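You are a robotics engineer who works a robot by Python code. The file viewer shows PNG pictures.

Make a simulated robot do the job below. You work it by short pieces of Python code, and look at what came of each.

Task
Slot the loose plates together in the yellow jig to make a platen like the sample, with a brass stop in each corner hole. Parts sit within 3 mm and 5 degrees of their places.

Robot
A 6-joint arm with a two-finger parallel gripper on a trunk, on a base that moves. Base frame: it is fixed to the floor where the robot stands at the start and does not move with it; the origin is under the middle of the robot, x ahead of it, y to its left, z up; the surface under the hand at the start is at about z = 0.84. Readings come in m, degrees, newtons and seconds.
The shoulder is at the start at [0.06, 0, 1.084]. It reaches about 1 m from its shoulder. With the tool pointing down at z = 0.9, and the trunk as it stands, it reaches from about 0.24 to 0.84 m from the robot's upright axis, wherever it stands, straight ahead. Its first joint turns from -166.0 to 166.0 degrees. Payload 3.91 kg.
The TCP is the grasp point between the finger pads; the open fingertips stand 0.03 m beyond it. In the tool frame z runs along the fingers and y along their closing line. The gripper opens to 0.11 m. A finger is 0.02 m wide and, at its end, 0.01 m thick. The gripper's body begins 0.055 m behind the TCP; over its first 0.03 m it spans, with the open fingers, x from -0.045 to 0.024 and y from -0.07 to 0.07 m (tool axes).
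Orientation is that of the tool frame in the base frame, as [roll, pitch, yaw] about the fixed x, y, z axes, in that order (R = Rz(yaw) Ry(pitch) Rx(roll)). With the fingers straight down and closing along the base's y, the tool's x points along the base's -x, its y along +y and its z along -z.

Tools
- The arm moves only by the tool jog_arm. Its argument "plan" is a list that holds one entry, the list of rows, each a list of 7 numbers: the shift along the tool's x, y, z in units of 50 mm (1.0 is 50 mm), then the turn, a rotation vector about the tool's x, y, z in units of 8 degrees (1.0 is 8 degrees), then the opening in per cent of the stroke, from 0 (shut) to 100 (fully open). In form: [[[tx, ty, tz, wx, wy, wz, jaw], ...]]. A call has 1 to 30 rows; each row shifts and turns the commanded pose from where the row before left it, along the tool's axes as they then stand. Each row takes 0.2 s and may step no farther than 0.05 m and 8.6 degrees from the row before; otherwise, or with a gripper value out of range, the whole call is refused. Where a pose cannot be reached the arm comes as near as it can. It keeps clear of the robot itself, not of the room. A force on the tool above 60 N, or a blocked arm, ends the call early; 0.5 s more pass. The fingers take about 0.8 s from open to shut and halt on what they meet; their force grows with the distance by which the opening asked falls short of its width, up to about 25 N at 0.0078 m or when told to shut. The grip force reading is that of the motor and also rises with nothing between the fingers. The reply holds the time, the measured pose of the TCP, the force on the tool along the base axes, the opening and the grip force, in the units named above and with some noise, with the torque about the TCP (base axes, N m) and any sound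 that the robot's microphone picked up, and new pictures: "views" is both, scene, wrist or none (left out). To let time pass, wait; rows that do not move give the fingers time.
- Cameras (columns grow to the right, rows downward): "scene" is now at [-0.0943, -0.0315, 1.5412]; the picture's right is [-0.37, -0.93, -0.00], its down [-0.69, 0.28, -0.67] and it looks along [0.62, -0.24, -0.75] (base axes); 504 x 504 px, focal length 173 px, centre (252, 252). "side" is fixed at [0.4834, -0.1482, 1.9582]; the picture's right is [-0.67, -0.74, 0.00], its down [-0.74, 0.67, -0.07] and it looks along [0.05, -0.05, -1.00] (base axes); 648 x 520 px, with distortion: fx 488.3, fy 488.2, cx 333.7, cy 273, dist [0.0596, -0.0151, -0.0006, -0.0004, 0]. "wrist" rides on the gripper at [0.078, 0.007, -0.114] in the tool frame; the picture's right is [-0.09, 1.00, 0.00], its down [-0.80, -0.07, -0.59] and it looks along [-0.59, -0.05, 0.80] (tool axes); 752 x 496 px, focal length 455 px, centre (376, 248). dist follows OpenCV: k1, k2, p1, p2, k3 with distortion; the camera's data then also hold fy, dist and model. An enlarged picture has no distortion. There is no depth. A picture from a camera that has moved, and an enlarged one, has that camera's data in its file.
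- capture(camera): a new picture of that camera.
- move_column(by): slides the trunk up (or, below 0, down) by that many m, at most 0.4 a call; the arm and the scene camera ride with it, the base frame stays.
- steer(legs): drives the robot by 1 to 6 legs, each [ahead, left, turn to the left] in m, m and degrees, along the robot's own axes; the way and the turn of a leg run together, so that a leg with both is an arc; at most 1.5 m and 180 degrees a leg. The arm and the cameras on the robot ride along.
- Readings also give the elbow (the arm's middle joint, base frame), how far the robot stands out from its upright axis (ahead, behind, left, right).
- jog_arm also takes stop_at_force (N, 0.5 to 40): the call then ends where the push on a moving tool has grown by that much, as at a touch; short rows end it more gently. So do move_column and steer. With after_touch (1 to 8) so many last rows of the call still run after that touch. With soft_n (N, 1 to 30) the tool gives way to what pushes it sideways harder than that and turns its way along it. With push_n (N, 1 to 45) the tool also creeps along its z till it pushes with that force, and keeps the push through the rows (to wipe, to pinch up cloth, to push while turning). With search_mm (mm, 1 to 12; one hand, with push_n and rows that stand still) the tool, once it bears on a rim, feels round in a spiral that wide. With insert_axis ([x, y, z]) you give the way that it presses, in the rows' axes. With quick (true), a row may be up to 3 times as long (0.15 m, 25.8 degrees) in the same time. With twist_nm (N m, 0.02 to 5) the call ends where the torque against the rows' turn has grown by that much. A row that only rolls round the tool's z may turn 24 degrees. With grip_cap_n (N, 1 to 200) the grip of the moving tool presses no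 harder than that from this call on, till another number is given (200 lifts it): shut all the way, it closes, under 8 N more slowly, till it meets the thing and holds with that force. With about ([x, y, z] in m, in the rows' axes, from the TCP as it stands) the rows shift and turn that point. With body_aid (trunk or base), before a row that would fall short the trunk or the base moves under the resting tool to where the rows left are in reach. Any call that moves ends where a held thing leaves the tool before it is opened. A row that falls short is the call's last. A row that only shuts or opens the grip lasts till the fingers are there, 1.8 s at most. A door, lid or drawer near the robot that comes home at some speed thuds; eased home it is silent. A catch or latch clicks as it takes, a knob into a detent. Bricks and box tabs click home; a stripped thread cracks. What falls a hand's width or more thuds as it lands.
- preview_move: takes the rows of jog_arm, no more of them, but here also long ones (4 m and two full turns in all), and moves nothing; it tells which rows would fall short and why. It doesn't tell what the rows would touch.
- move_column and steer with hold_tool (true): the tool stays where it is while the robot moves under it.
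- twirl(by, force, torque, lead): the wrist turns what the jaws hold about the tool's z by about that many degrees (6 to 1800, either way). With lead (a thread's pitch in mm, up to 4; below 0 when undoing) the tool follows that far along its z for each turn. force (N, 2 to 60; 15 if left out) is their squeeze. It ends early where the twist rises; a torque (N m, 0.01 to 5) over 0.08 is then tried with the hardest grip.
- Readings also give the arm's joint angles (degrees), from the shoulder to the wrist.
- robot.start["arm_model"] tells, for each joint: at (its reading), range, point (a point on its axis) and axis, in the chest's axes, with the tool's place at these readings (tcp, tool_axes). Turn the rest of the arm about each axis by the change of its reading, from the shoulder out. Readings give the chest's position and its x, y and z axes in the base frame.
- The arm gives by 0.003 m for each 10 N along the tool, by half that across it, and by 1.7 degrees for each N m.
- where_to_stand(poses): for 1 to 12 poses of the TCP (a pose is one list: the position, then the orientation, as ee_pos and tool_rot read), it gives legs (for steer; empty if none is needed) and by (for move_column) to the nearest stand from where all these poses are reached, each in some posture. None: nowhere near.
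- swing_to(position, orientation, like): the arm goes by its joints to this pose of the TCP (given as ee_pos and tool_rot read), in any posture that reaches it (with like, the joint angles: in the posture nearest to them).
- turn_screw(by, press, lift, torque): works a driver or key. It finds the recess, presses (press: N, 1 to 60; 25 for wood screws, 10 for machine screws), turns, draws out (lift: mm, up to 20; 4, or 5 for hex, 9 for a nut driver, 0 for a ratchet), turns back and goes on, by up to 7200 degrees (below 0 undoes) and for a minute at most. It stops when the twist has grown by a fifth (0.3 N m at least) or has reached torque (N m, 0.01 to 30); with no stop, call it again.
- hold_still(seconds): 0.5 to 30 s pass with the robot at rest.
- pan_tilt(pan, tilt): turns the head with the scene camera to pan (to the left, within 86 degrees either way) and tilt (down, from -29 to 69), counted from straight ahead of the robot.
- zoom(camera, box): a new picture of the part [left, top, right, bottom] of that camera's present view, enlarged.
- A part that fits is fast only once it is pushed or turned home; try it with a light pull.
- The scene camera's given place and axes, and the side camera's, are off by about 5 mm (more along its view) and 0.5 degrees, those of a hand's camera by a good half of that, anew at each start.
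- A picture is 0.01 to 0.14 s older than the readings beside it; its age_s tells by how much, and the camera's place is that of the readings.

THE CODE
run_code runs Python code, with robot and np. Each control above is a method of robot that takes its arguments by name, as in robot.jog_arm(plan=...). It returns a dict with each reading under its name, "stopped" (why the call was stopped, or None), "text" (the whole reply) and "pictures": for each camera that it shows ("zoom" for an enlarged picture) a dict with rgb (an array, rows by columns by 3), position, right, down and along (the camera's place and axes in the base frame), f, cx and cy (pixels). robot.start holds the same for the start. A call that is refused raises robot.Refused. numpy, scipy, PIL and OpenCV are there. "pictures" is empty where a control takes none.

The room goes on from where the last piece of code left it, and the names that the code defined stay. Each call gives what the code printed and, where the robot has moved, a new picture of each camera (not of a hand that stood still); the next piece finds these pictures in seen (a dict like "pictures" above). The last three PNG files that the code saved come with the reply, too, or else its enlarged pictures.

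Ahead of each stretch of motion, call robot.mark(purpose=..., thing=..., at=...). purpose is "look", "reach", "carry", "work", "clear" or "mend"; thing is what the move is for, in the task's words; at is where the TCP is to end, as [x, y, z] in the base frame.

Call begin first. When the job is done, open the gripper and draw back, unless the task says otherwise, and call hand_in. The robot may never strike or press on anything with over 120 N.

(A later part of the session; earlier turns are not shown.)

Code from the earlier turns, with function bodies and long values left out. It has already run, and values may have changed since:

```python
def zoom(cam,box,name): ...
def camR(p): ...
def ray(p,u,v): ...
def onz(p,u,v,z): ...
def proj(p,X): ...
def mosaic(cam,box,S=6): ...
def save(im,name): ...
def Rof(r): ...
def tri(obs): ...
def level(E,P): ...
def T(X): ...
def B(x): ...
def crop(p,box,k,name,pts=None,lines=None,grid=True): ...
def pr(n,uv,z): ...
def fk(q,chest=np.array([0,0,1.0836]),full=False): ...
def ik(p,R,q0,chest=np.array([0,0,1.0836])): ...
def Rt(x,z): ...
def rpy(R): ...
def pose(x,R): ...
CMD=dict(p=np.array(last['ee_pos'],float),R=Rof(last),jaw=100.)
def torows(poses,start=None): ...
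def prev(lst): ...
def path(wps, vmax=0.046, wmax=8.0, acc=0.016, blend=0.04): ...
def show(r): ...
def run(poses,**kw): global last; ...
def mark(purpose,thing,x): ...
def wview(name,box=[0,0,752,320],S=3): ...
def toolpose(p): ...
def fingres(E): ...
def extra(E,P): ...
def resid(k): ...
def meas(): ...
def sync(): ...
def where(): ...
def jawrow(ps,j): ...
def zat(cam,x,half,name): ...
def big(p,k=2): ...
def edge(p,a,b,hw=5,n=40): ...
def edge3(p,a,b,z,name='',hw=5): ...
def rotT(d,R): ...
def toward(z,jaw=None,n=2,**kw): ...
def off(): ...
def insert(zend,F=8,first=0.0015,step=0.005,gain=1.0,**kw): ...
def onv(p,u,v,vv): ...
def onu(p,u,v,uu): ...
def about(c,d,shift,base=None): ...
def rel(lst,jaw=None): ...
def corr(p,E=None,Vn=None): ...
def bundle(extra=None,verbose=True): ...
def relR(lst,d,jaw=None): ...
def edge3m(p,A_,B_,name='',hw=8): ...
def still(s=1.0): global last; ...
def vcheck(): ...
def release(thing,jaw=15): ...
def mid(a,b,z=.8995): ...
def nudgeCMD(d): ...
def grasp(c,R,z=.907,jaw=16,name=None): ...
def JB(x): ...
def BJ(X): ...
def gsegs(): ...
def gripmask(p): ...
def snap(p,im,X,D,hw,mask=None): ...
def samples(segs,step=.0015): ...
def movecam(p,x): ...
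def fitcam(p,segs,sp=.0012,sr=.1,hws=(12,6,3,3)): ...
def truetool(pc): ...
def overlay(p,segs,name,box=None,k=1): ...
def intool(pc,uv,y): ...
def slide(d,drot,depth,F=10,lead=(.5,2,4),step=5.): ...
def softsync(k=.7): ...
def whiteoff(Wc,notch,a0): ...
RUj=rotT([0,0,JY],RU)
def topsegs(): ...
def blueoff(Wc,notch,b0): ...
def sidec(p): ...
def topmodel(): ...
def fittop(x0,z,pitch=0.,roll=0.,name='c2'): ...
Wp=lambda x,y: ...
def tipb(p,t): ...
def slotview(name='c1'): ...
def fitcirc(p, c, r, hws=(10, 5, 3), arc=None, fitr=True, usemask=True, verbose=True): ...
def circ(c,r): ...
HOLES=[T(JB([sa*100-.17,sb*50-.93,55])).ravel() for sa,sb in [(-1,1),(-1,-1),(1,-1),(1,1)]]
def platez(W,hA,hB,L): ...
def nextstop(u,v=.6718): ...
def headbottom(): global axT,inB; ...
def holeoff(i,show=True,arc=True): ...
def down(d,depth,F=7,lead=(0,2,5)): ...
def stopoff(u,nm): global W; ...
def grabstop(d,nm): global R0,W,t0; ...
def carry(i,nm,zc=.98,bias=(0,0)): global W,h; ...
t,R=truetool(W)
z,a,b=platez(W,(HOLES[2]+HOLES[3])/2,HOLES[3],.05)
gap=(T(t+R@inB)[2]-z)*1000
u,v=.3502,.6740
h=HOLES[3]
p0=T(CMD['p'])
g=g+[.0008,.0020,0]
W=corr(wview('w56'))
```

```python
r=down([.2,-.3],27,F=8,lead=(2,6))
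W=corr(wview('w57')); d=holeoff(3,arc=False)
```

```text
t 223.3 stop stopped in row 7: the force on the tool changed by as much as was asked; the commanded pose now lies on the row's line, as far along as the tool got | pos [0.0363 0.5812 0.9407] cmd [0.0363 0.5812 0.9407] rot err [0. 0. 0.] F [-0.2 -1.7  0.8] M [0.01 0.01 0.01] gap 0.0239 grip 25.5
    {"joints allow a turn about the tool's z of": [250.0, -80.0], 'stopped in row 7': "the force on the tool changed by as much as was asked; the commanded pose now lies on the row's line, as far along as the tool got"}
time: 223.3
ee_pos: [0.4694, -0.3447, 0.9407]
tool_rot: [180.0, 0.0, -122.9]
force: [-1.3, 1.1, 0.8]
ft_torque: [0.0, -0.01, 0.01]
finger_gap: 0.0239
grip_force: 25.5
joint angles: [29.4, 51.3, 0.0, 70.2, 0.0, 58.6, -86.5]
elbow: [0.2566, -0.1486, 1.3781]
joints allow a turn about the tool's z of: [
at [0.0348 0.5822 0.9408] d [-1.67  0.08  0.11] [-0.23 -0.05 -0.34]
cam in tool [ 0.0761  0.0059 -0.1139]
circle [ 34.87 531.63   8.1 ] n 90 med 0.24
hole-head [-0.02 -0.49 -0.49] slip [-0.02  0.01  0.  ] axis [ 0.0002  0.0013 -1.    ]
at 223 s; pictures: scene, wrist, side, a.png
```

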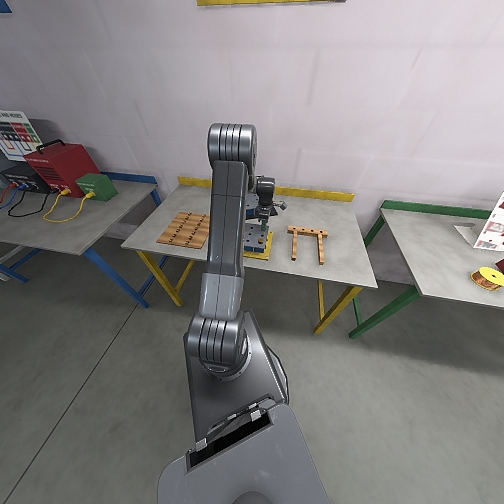

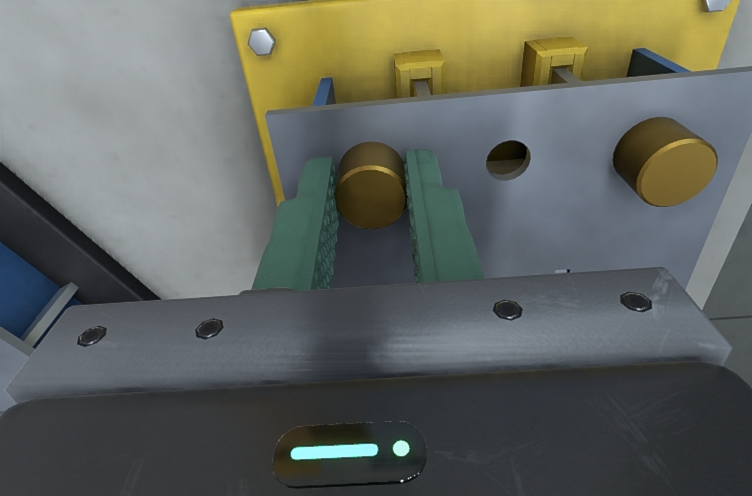

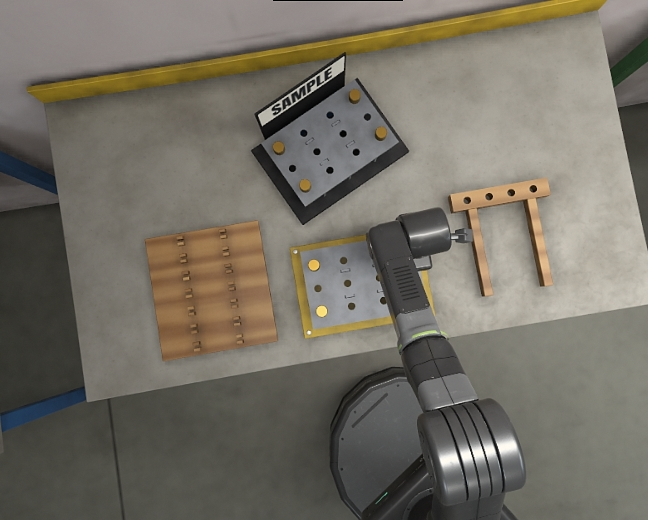

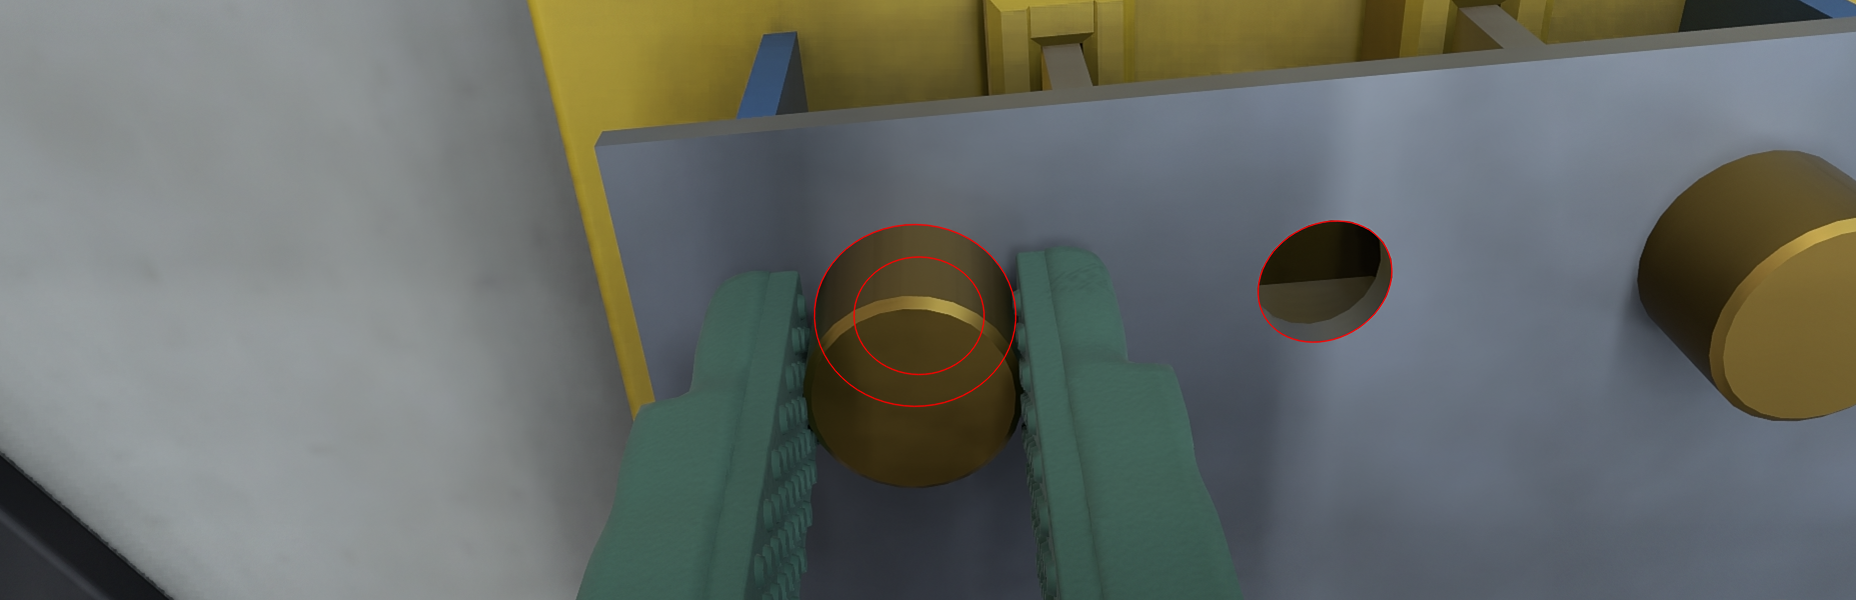

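```python
p0=T(CMD['p']); e=[.25,.50,1.06]; mark('clear','brass stop',e); run(rel([(0,0,0)],36))
r=run(path([([p0[0],p0[1],1.02],RUj,50),(e,RUj,100)],acc=.012,blend=.04)); where()
x,p=fittop([0,-1,0],55.)
for hh in HOLES:
    c,rr=fitcirc(p,hh+[0,0,.020],.0118,hws=(8,4,3)); print('  off mm',((c-hh)*1000).round(2))
save(big(zat('scene',[-.065,.55,.91],46,'sc58')),'c')
save(big(zat('side',[-.065,.64,.9],110,'s58')),'b')
```

```text
t 224.2 stop None | pos [0.0363 0.5808 0.9406] cmd [0.0365 0.5821 0.9407] rot err [ 0.2   0.2  -0.34] F [1.2 0.3 0.4] M [ 0.01 -0.02 -0.02] gap 0.04 grip 0.0
    {'mean force': [0.0, 0.17, 0.11], "joints allow a turn about the tool's z of": [250.0, -80.0]}
t 226.9 stop None | pos [0.2489 0.498  1.0595] cmd [0.25 0.5  1.06] rot err [-0.    0.   -0.14] F [-0.3  0.5 -0.3] M [-0.03 -0.02  0.02] gap 0.1103 grip 0.0
    {"joints allow a turn about the tool's z of": [280.0, -60.0]}
at [0.2476 0.4972 1.0597] d [-2.39 -2.82 -0.32] [-0.23  0.08 -0.33]
top plate a,b,yaw [-0.17 -0.77  0.1 ] n 404 med 0.25
circle [-164.25  580.21   11.49] n 90 med 0.00
  off mm [ 0.27 -0.06 20.  ]
circle [-163.96  480.61   11.5 ] n 90 med 0.00
  off mm [ 0.46  0.34 20.  ]
circle [ 35.38 480.41  11.5 ] n 90 med 0.00
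  off mm [-0.21 -0.07 20.  ]
circle [ 35.25 581.24  11.49] n 90 med 0.00
  off mm [-0.23  0.77 20.  ]
at 227 s; pictures: scene, wrist, side, c2.png, c.png, b.png
```

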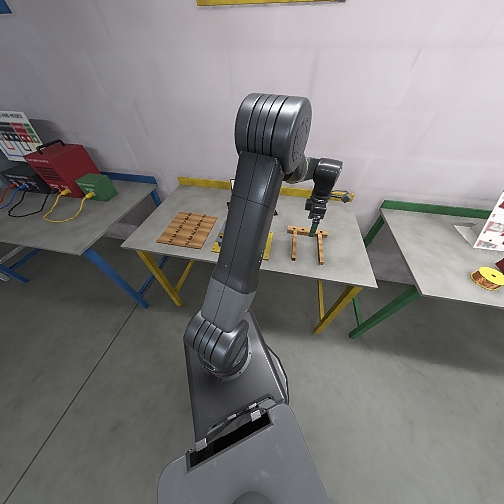

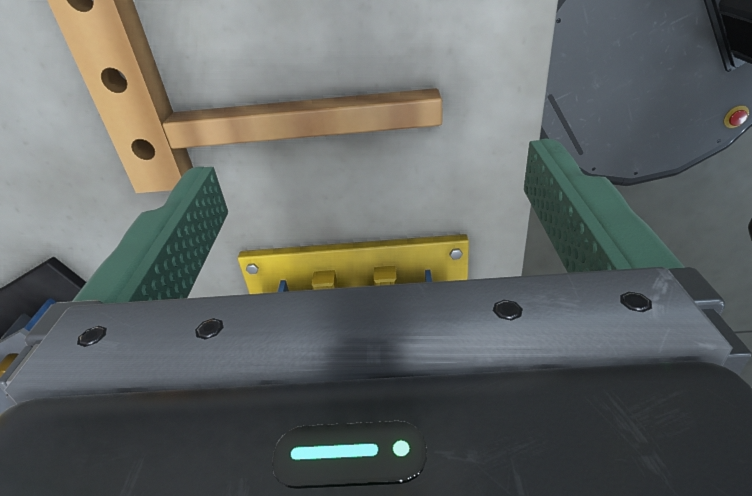

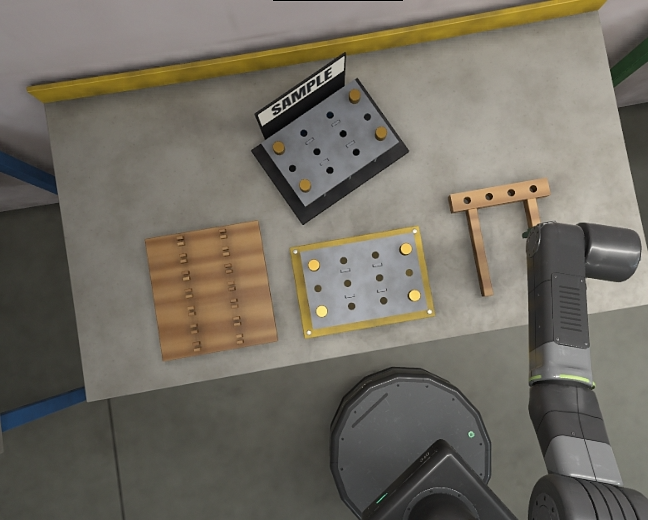

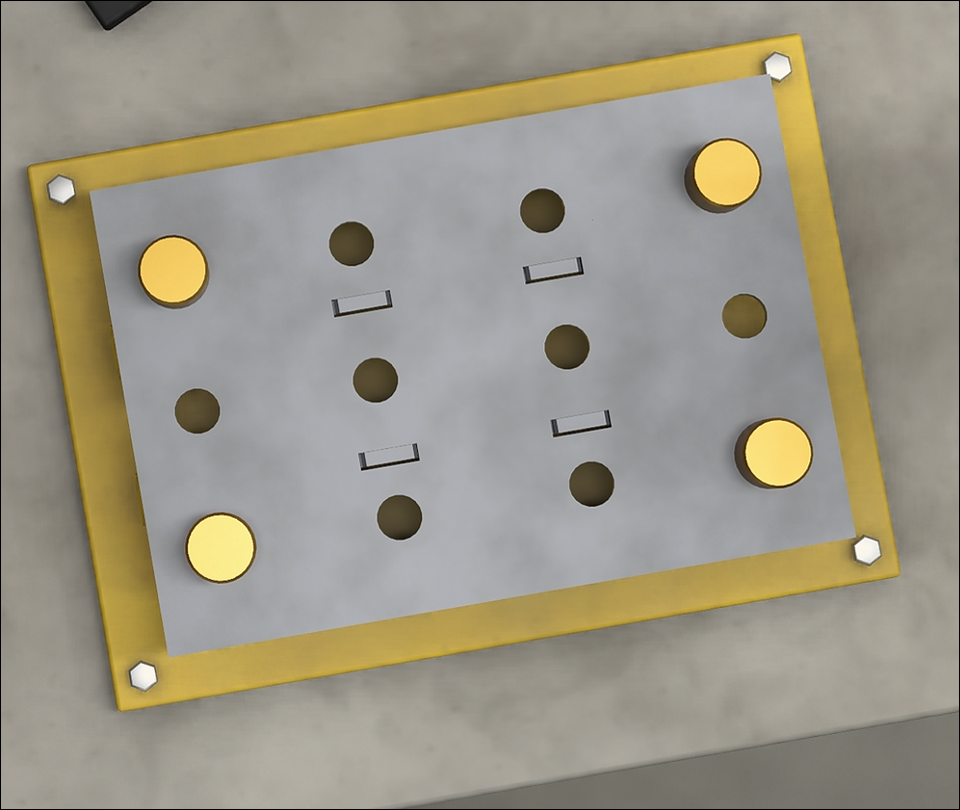

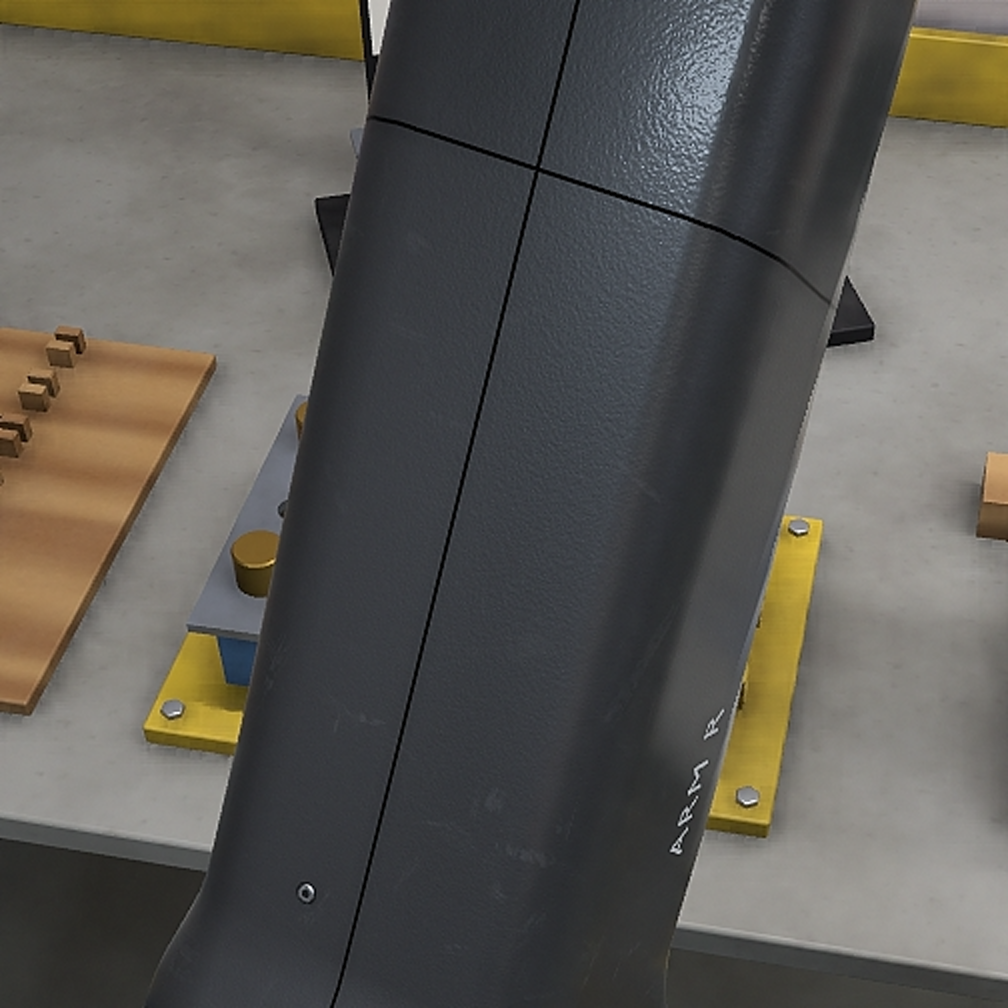

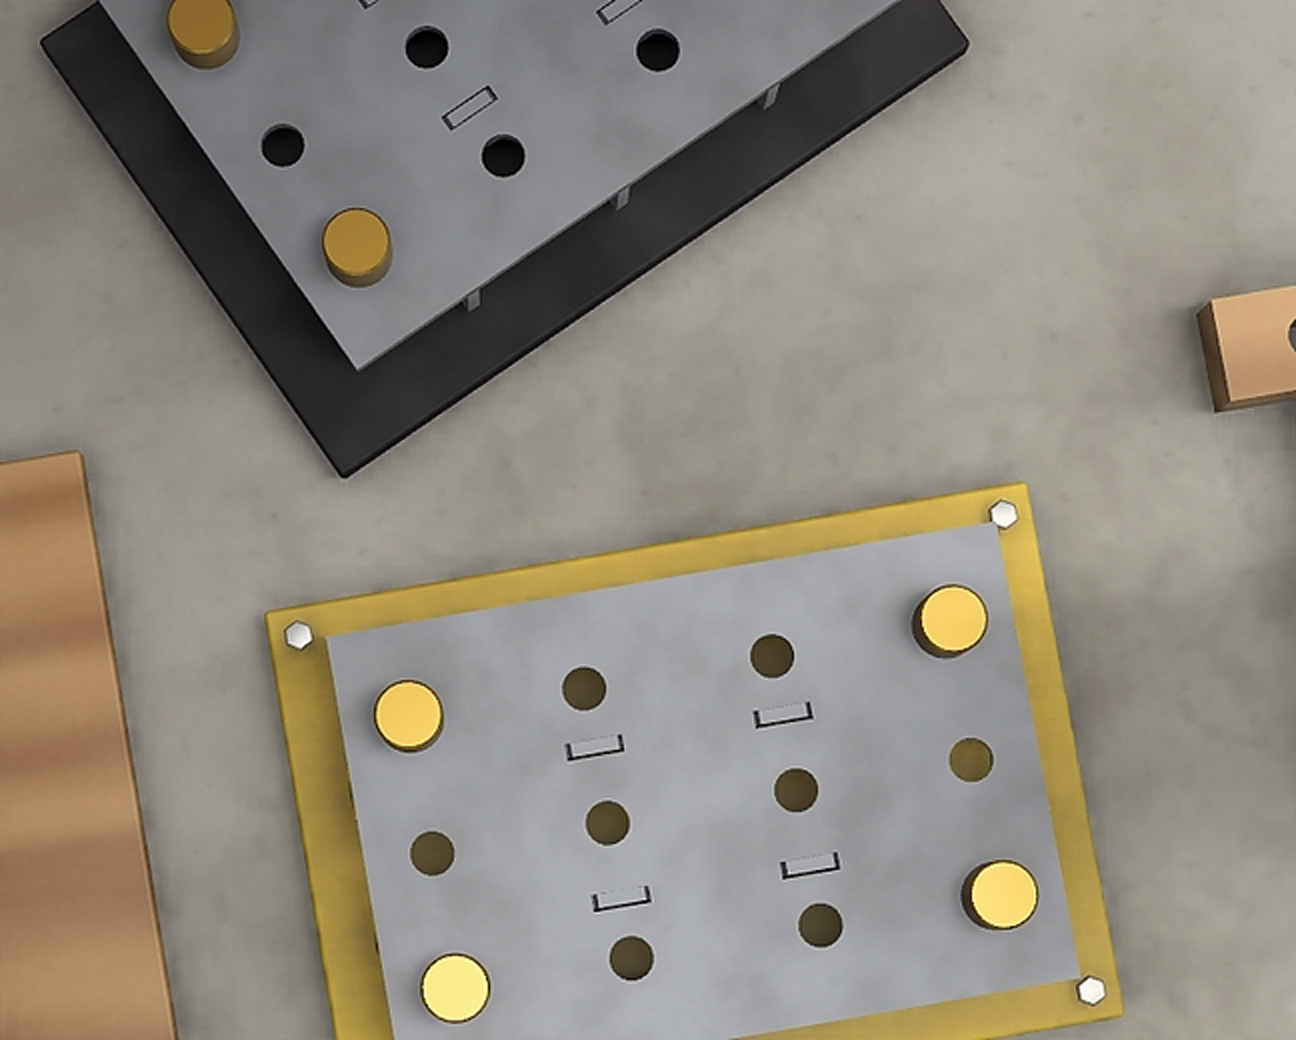

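Request:
hand_in()

```text
Handed in.
```

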